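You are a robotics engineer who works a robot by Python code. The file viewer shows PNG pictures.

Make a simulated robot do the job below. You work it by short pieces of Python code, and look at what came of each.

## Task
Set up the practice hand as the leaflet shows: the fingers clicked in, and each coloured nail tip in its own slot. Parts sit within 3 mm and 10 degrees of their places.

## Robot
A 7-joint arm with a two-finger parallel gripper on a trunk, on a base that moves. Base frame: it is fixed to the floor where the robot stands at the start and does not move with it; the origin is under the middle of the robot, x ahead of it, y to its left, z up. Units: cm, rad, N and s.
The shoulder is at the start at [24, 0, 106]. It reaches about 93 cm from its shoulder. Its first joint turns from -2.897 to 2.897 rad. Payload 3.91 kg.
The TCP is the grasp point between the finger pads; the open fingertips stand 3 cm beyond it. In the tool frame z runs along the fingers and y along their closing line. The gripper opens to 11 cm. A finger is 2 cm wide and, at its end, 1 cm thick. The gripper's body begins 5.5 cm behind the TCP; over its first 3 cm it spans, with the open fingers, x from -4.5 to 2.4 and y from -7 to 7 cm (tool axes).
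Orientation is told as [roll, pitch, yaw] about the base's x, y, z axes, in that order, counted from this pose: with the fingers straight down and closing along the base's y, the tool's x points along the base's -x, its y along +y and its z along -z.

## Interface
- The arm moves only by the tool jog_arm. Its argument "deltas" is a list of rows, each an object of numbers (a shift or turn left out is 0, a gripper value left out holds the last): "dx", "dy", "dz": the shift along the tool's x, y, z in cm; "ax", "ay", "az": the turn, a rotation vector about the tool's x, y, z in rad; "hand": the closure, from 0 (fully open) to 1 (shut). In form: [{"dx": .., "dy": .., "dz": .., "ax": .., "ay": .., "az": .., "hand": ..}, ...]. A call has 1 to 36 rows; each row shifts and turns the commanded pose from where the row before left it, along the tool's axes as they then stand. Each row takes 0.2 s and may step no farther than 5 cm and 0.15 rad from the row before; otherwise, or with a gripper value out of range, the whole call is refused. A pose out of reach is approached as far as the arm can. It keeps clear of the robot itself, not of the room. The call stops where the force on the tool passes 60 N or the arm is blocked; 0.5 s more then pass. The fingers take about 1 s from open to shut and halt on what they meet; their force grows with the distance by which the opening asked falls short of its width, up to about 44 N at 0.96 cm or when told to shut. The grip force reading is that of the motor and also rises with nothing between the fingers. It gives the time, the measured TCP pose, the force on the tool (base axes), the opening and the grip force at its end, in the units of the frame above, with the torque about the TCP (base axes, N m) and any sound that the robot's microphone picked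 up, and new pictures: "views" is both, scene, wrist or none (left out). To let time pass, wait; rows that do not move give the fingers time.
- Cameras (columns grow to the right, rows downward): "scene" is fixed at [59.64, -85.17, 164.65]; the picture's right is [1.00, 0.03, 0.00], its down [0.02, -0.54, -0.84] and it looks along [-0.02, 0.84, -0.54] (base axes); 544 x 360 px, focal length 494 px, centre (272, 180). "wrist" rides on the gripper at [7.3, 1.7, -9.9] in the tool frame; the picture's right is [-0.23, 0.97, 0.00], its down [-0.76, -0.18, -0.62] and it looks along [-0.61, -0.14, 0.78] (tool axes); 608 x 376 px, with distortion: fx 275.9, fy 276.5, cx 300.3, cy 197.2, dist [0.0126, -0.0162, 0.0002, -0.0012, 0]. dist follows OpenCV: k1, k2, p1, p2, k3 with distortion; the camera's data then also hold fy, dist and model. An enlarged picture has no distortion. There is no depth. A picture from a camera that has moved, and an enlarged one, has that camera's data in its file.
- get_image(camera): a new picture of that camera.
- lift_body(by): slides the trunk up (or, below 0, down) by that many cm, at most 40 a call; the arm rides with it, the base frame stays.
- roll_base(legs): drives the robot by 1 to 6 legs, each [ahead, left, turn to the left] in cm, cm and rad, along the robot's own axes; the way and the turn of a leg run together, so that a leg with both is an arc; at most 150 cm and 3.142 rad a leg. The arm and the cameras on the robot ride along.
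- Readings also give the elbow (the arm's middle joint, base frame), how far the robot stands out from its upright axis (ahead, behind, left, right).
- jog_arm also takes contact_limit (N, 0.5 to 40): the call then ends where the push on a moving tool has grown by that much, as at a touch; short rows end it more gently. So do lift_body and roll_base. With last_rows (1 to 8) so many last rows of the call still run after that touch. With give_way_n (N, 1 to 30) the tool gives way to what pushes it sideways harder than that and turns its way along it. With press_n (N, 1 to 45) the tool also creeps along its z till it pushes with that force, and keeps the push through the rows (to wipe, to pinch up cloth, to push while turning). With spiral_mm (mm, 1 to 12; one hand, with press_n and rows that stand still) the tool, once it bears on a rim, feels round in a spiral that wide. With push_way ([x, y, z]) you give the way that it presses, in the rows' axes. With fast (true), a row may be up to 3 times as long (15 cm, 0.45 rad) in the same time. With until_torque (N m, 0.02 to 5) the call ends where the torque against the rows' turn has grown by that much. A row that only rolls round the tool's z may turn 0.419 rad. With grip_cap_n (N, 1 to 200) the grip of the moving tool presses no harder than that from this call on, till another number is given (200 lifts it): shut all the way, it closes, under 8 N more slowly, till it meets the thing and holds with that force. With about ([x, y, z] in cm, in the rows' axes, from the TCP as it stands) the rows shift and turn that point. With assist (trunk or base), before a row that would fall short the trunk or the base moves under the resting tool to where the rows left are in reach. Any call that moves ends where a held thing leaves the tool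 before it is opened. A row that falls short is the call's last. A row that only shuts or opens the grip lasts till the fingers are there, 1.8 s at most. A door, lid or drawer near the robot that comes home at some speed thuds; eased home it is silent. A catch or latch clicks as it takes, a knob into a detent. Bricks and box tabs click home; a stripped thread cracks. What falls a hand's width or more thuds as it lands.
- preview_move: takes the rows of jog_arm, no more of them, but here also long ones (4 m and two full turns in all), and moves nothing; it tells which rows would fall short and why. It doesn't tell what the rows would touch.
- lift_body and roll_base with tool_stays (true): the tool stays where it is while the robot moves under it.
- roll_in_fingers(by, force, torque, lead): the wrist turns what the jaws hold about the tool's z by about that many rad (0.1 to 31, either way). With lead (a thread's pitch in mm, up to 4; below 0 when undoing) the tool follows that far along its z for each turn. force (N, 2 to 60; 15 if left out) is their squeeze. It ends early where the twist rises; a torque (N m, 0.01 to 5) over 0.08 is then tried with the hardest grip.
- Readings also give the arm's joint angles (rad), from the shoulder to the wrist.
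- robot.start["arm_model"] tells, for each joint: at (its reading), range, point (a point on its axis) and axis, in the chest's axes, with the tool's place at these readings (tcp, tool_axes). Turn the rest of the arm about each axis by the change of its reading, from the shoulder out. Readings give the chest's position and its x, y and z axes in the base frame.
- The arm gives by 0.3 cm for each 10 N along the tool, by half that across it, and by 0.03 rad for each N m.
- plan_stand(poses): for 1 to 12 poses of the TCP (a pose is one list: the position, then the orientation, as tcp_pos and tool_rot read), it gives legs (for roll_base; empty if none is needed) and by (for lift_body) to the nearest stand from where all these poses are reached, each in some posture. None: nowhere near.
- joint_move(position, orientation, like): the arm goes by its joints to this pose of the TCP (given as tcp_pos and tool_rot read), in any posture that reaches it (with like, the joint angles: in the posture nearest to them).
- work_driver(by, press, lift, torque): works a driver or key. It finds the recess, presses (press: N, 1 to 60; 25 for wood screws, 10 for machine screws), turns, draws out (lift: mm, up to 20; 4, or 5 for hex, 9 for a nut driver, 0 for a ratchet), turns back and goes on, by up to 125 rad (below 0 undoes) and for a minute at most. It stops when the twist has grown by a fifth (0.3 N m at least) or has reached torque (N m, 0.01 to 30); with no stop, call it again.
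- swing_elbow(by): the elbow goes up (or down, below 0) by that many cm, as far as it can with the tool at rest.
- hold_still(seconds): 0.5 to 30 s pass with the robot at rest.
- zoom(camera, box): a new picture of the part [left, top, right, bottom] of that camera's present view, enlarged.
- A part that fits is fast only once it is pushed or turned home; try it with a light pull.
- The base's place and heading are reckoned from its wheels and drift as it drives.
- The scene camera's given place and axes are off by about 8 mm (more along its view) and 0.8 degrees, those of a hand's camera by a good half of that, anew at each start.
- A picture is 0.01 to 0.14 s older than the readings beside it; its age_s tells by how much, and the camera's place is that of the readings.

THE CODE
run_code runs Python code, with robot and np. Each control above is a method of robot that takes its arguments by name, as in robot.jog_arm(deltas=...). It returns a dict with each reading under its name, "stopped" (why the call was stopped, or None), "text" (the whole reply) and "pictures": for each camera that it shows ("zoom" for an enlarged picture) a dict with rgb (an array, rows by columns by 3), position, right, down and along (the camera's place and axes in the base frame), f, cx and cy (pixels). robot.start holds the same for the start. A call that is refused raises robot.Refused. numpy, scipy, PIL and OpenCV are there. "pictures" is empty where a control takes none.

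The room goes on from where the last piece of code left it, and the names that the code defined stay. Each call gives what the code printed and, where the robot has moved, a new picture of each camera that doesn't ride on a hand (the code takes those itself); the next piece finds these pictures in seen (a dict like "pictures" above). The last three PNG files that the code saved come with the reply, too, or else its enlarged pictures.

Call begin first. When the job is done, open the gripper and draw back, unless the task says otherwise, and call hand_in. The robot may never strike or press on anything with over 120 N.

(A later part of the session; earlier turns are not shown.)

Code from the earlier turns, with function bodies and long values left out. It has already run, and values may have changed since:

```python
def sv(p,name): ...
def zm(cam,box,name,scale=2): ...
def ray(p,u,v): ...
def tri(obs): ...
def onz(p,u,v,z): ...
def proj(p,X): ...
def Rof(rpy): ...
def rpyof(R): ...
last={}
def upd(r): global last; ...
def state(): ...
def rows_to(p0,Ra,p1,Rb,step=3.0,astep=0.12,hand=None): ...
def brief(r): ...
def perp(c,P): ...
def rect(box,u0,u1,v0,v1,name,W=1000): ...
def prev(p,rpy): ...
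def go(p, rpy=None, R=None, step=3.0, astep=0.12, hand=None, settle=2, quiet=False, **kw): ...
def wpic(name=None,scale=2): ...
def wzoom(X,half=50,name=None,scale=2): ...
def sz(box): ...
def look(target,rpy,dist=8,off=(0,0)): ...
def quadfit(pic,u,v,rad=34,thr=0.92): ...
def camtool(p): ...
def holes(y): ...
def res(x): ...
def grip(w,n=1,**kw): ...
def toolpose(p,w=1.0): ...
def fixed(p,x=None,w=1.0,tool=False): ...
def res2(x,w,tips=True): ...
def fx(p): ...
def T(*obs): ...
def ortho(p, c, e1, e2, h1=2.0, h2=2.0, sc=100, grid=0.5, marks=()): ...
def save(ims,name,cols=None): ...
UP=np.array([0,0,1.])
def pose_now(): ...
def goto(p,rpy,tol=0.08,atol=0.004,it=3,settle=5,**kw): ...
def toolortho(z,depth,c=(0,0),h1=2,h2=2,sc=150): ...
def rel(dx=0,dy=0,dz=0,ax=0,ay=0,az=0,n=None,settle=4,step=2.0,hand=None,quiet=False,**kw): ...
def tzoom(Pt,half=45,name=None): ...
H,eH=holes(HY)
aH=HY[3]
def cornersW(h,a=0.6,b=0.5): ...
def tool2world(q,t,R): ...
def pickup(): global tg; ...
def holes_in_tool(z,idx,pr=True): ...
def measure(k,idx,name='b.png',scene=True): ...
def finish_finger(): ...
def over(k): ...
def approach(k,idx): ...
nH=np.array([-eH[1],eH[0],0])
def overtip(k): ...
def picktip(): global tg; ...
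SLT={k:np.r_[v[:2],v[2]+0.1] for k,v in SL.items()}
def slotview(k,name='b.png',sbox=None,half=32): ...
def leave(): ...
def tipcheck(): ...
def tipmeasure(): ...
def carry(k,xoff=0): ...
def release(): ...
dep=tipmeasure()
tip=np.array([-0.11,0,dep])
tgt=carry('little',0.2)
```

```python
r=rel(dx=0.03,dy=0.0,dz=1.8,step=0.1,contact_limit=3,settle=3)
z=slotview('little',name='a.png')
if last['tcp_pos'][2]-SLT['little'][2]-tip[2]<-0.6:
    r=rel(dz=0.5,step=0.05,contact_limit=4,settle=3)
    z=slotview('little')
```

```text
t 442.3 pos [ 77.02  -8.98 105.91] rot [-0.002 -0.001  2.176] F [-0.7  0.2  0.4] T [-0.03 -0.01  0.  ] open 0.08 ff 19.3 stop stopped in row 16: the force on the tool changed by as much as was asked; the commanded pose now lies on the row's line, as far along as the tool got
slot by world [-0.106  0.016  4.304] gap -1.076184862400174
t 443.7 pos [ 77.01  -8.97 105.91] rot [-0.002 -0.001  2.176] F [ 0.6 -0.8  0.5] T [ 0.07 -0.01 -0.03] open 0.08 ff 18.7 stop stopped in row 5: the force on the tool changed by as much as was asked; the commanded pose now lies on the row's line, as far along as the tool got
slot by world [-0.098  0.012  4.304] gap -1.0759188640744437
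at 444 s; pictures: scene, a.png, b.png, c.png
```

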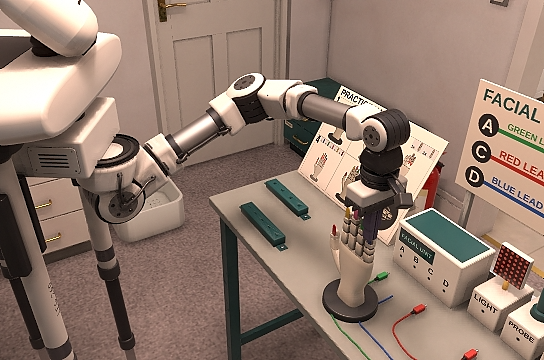

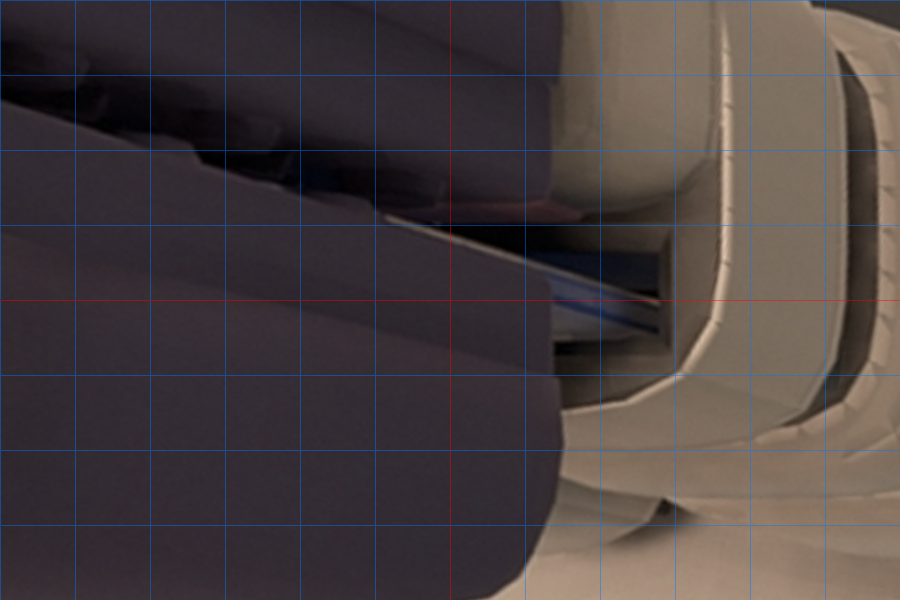

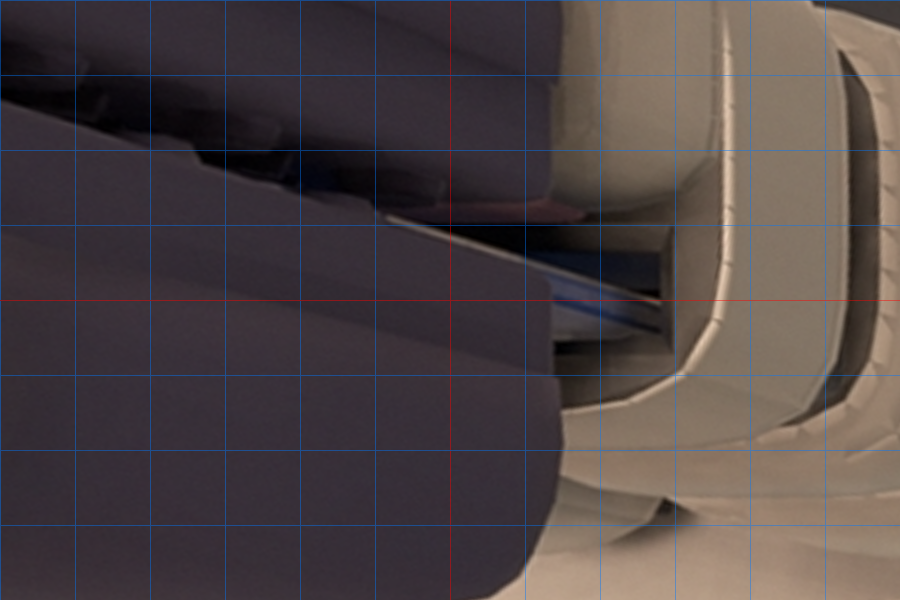

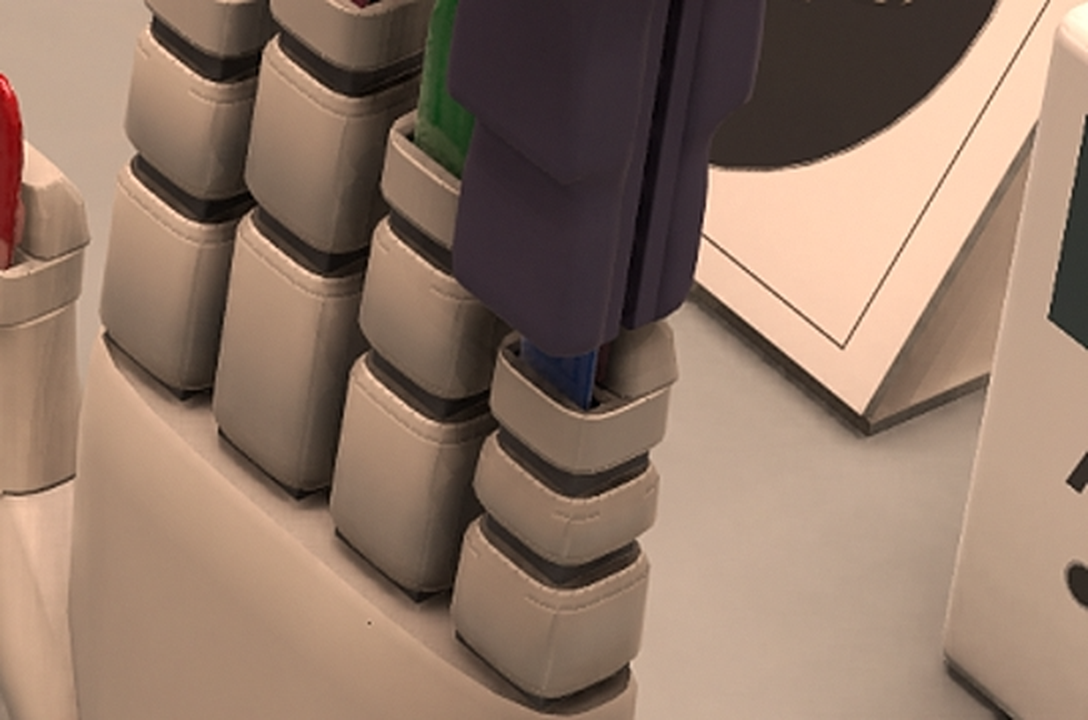

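```python
if release():
    r=upd(robot.jog_arm(deltas=[{'hand':0.0},{}],grip_cap_n=200))
    fin=[]
    for rpy,p_ in [([0,0,aH],[*(H[1]+0.5*nH)[:2],115]),([0,0,aH-1.57],[*(H[0]-0.8*eH+6.0*nH)[:2],115])]:
        r=go(p_,rpy,settle=6)
        fin.append(wzoom(H[1]+0.5*eH+[0,0,6],90,'b.png' if not fin else None))
    q=fx(fin[1])
    c=H[0]+0.52*nH-1.5*eH+[0,0,5]
    save([ortho(q,c,-eH,UP,7,7,70)],'c.png')
    p=zm('scene',[305,200,400,325],'a.png')
```

```text
t 444.8 pos [ 77.01  -8.97 105.91] rot [-0.002 -0.001  2.176] F [ 0.  -0.3 -0.8] T [-0.03  0.    0.01] open 1.15 ff 0.1 stop None
t 447.0 pos [ 76.88  -8.99 109.08] rot [-0.002 -0.001  2.176] F [0.7 0.5 0.2] T [0.03 0.01 0.03] open 1.15 ff 0.0 stop None
t 450.4 pos [ 76.92  -9.   115.05] rot [-0.002 -0.001  2.176] F [-0.2 -0.1  0.2] T [ 0.01 -0.01  0.  ] open 1.15 ff 0.0 stop None
t 453.7 pos [ 74.41  -5.11 114.88] rot [-0.002 -0.001  2.176] F [ 0.4 -0.4 -0.2] T [-0.02  0.02 -0.02] open 10.96 ff 0.0 stop None
t 457.8 pos [ 68.91  -7.07 114.94] rot [-0.007  0.004  0.603] F [-0.1 -0.5  1. ] T [0.   0.02 0.01] open 10.96 ff 0.0 stop None
at 458 s; pictures: scene, b.png, c.png, a.png
```

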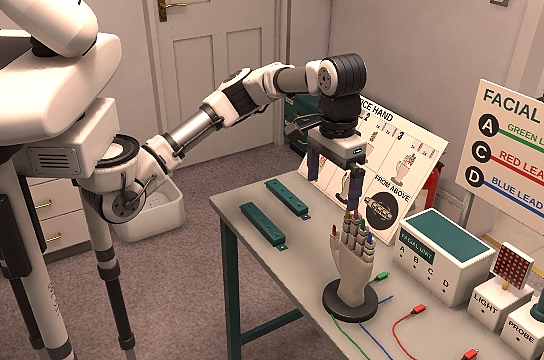

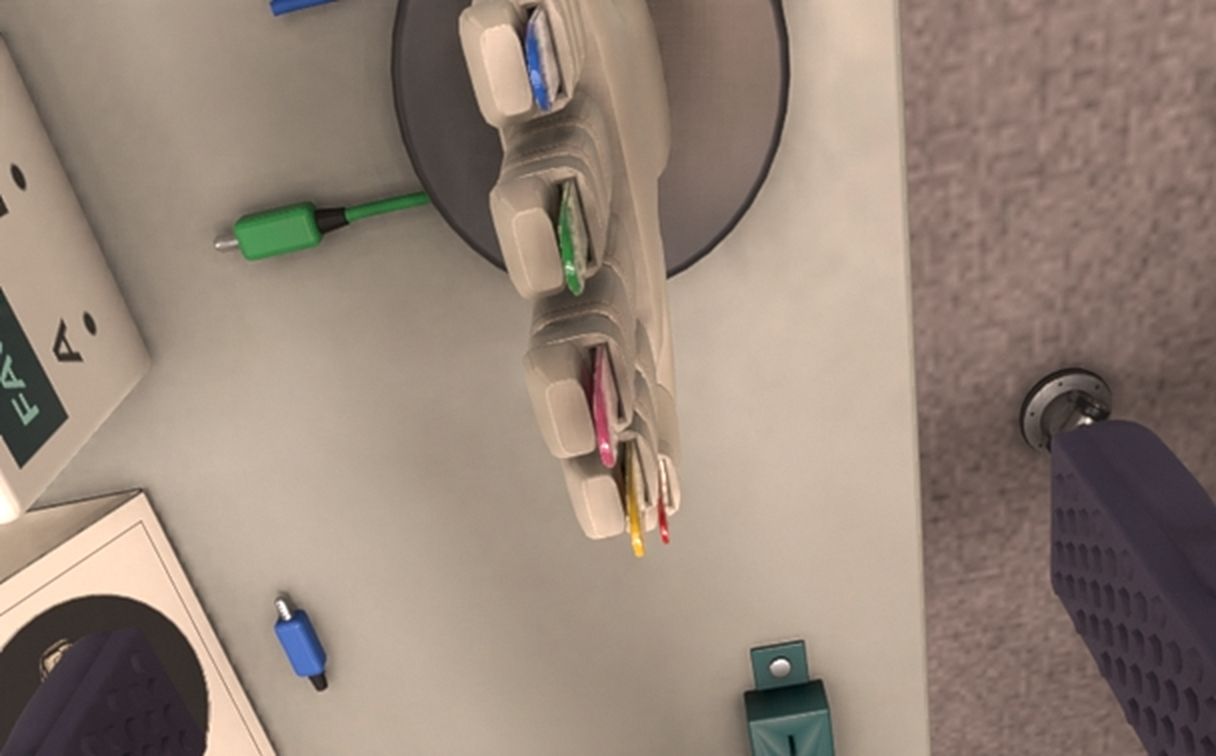

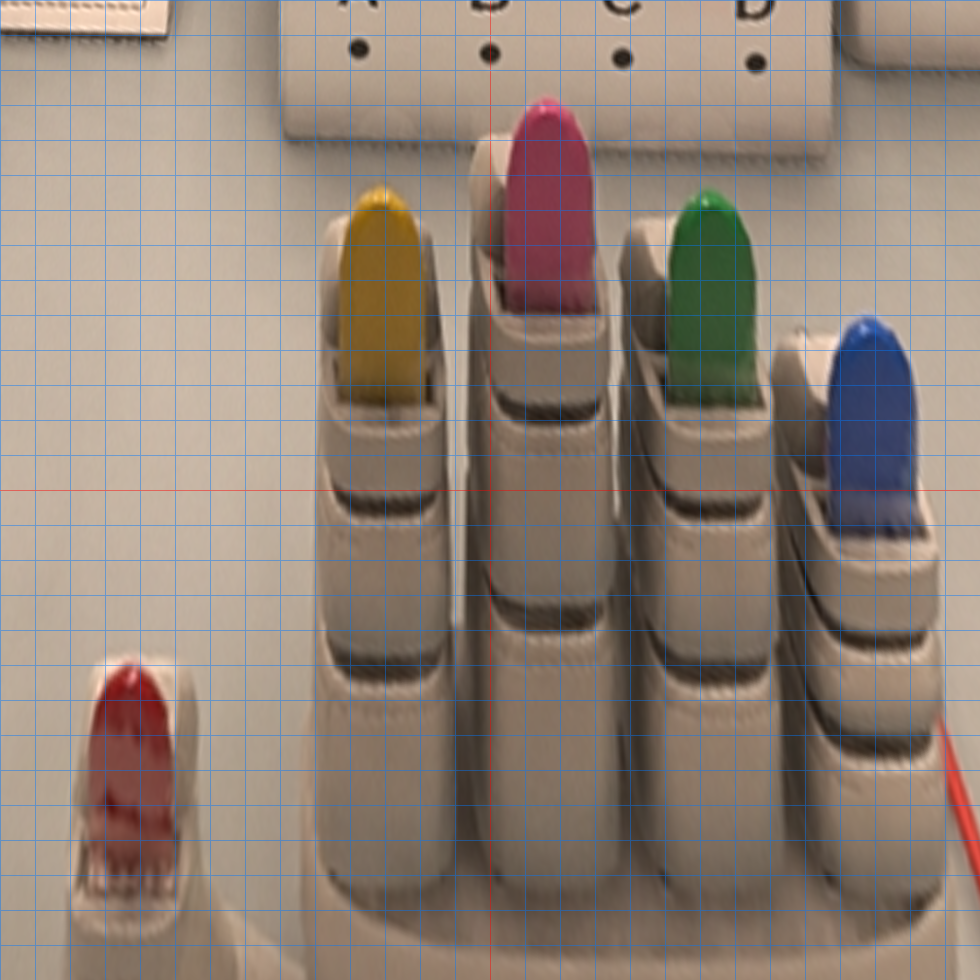

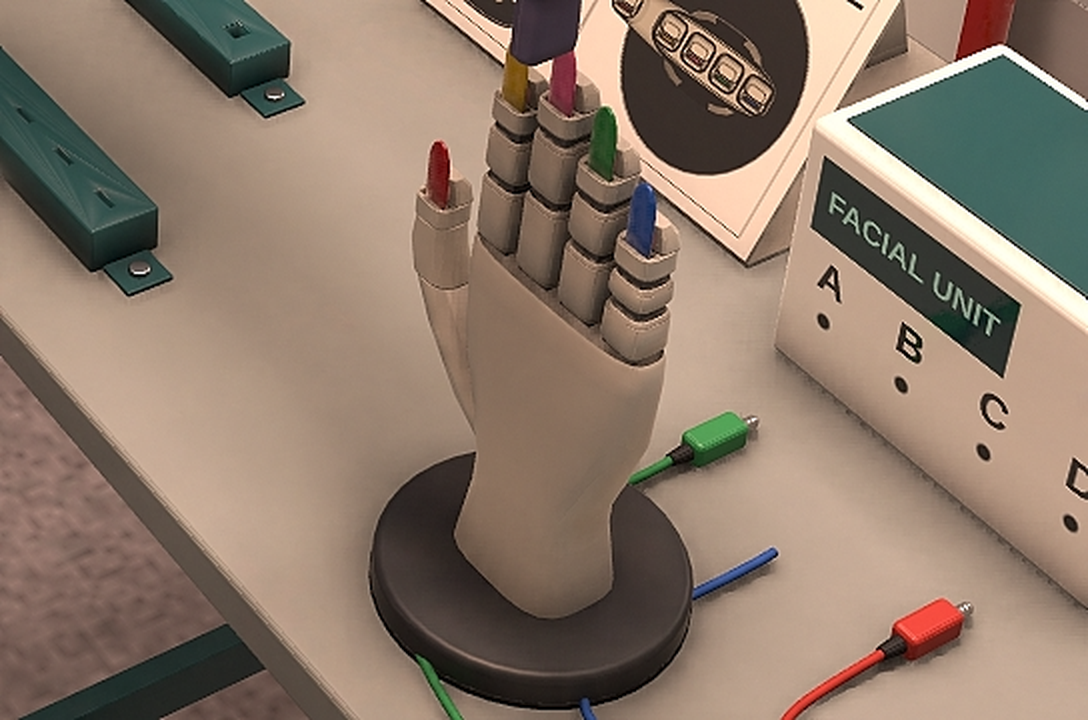

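```python
r=go([55,2,119],[0,0,0.6],settle=4)
r=upd(robot.hold_still(seconds=4));print(r['text'])
p=zm('scene',[305,200,400,325],'a.png')
p=zm('scene',[325,200,385,260],'b.png')
```

```text
t 459.9 pos [ 55.12   1.87 119.12] rot [0.004 0.002 0.606] F [-0.6 -0.6  0.4] T [ 0.02 -0.01  0.05] open 10.96 ff 0.1 stop None
t: 463.9
tcp_pos: [55.12, 1.87, 119.13]
tool_rot: [0.004, 0.002, 0.606]
wrist_force: [0.2, 0.6, -0.3]
mean force: [0.06, -0.02, -0.02]
torque: [0.02, 0.01, -0.03]
opening: 10.96
finger_force: 0.1
joint angles: [-1.185, 1.977, 0.833, 1.957, 0.845, 2.012, 1.44]
elbow: [38.64, 28.61, 122.37]
trunk travel left (down, up): [-57.4, 10.9]
robot x, y, heading: [-0.14, 0.31, 0.001]
stands out: [60.4, 34.0, 35.4, 34.0]
chest position: [14.05, 0.08, 105.82]
chest axes: [[1.0, 0.0, 0.0], [0.0, 1.0, 0.0], [0.0, 0.0, 1.0]]
at 464 s; pictures: scene, a.png, b.png
```

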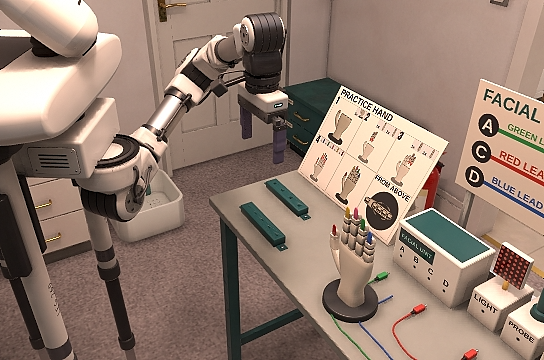

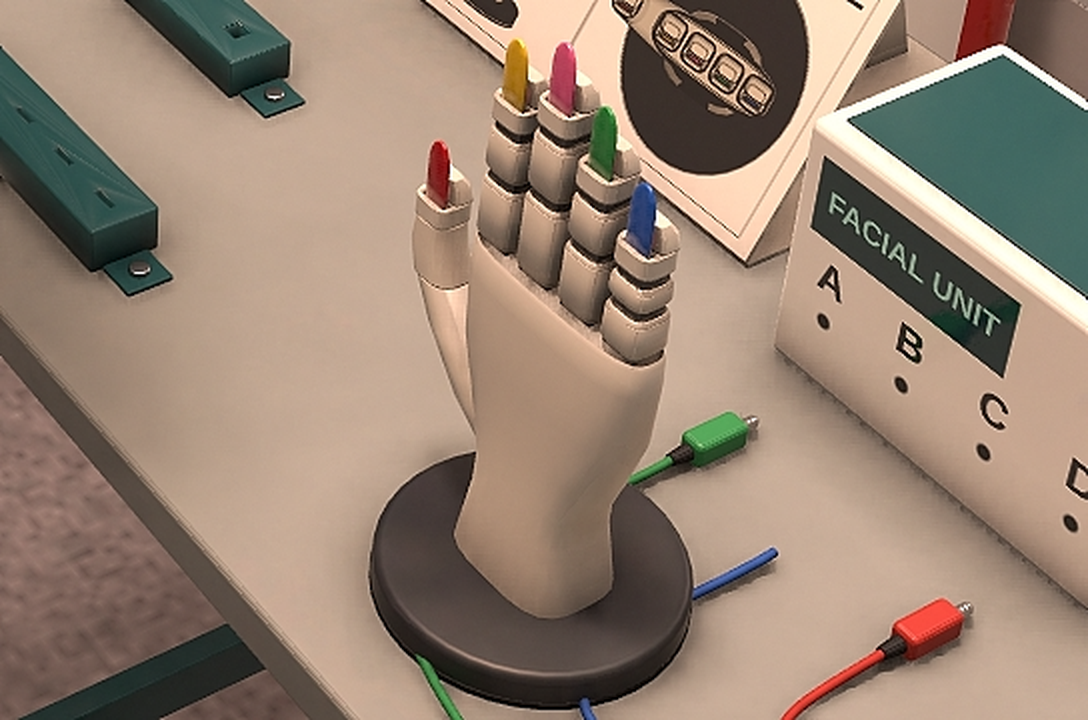

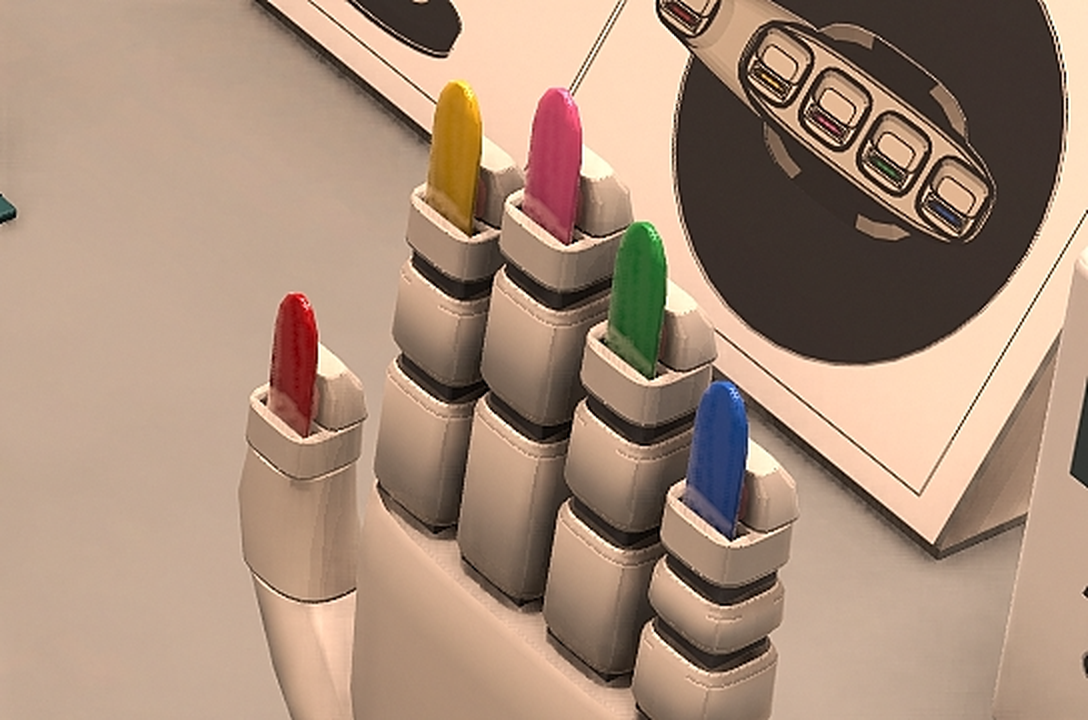

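Request:
hand_in()

```text
Handed in.
```

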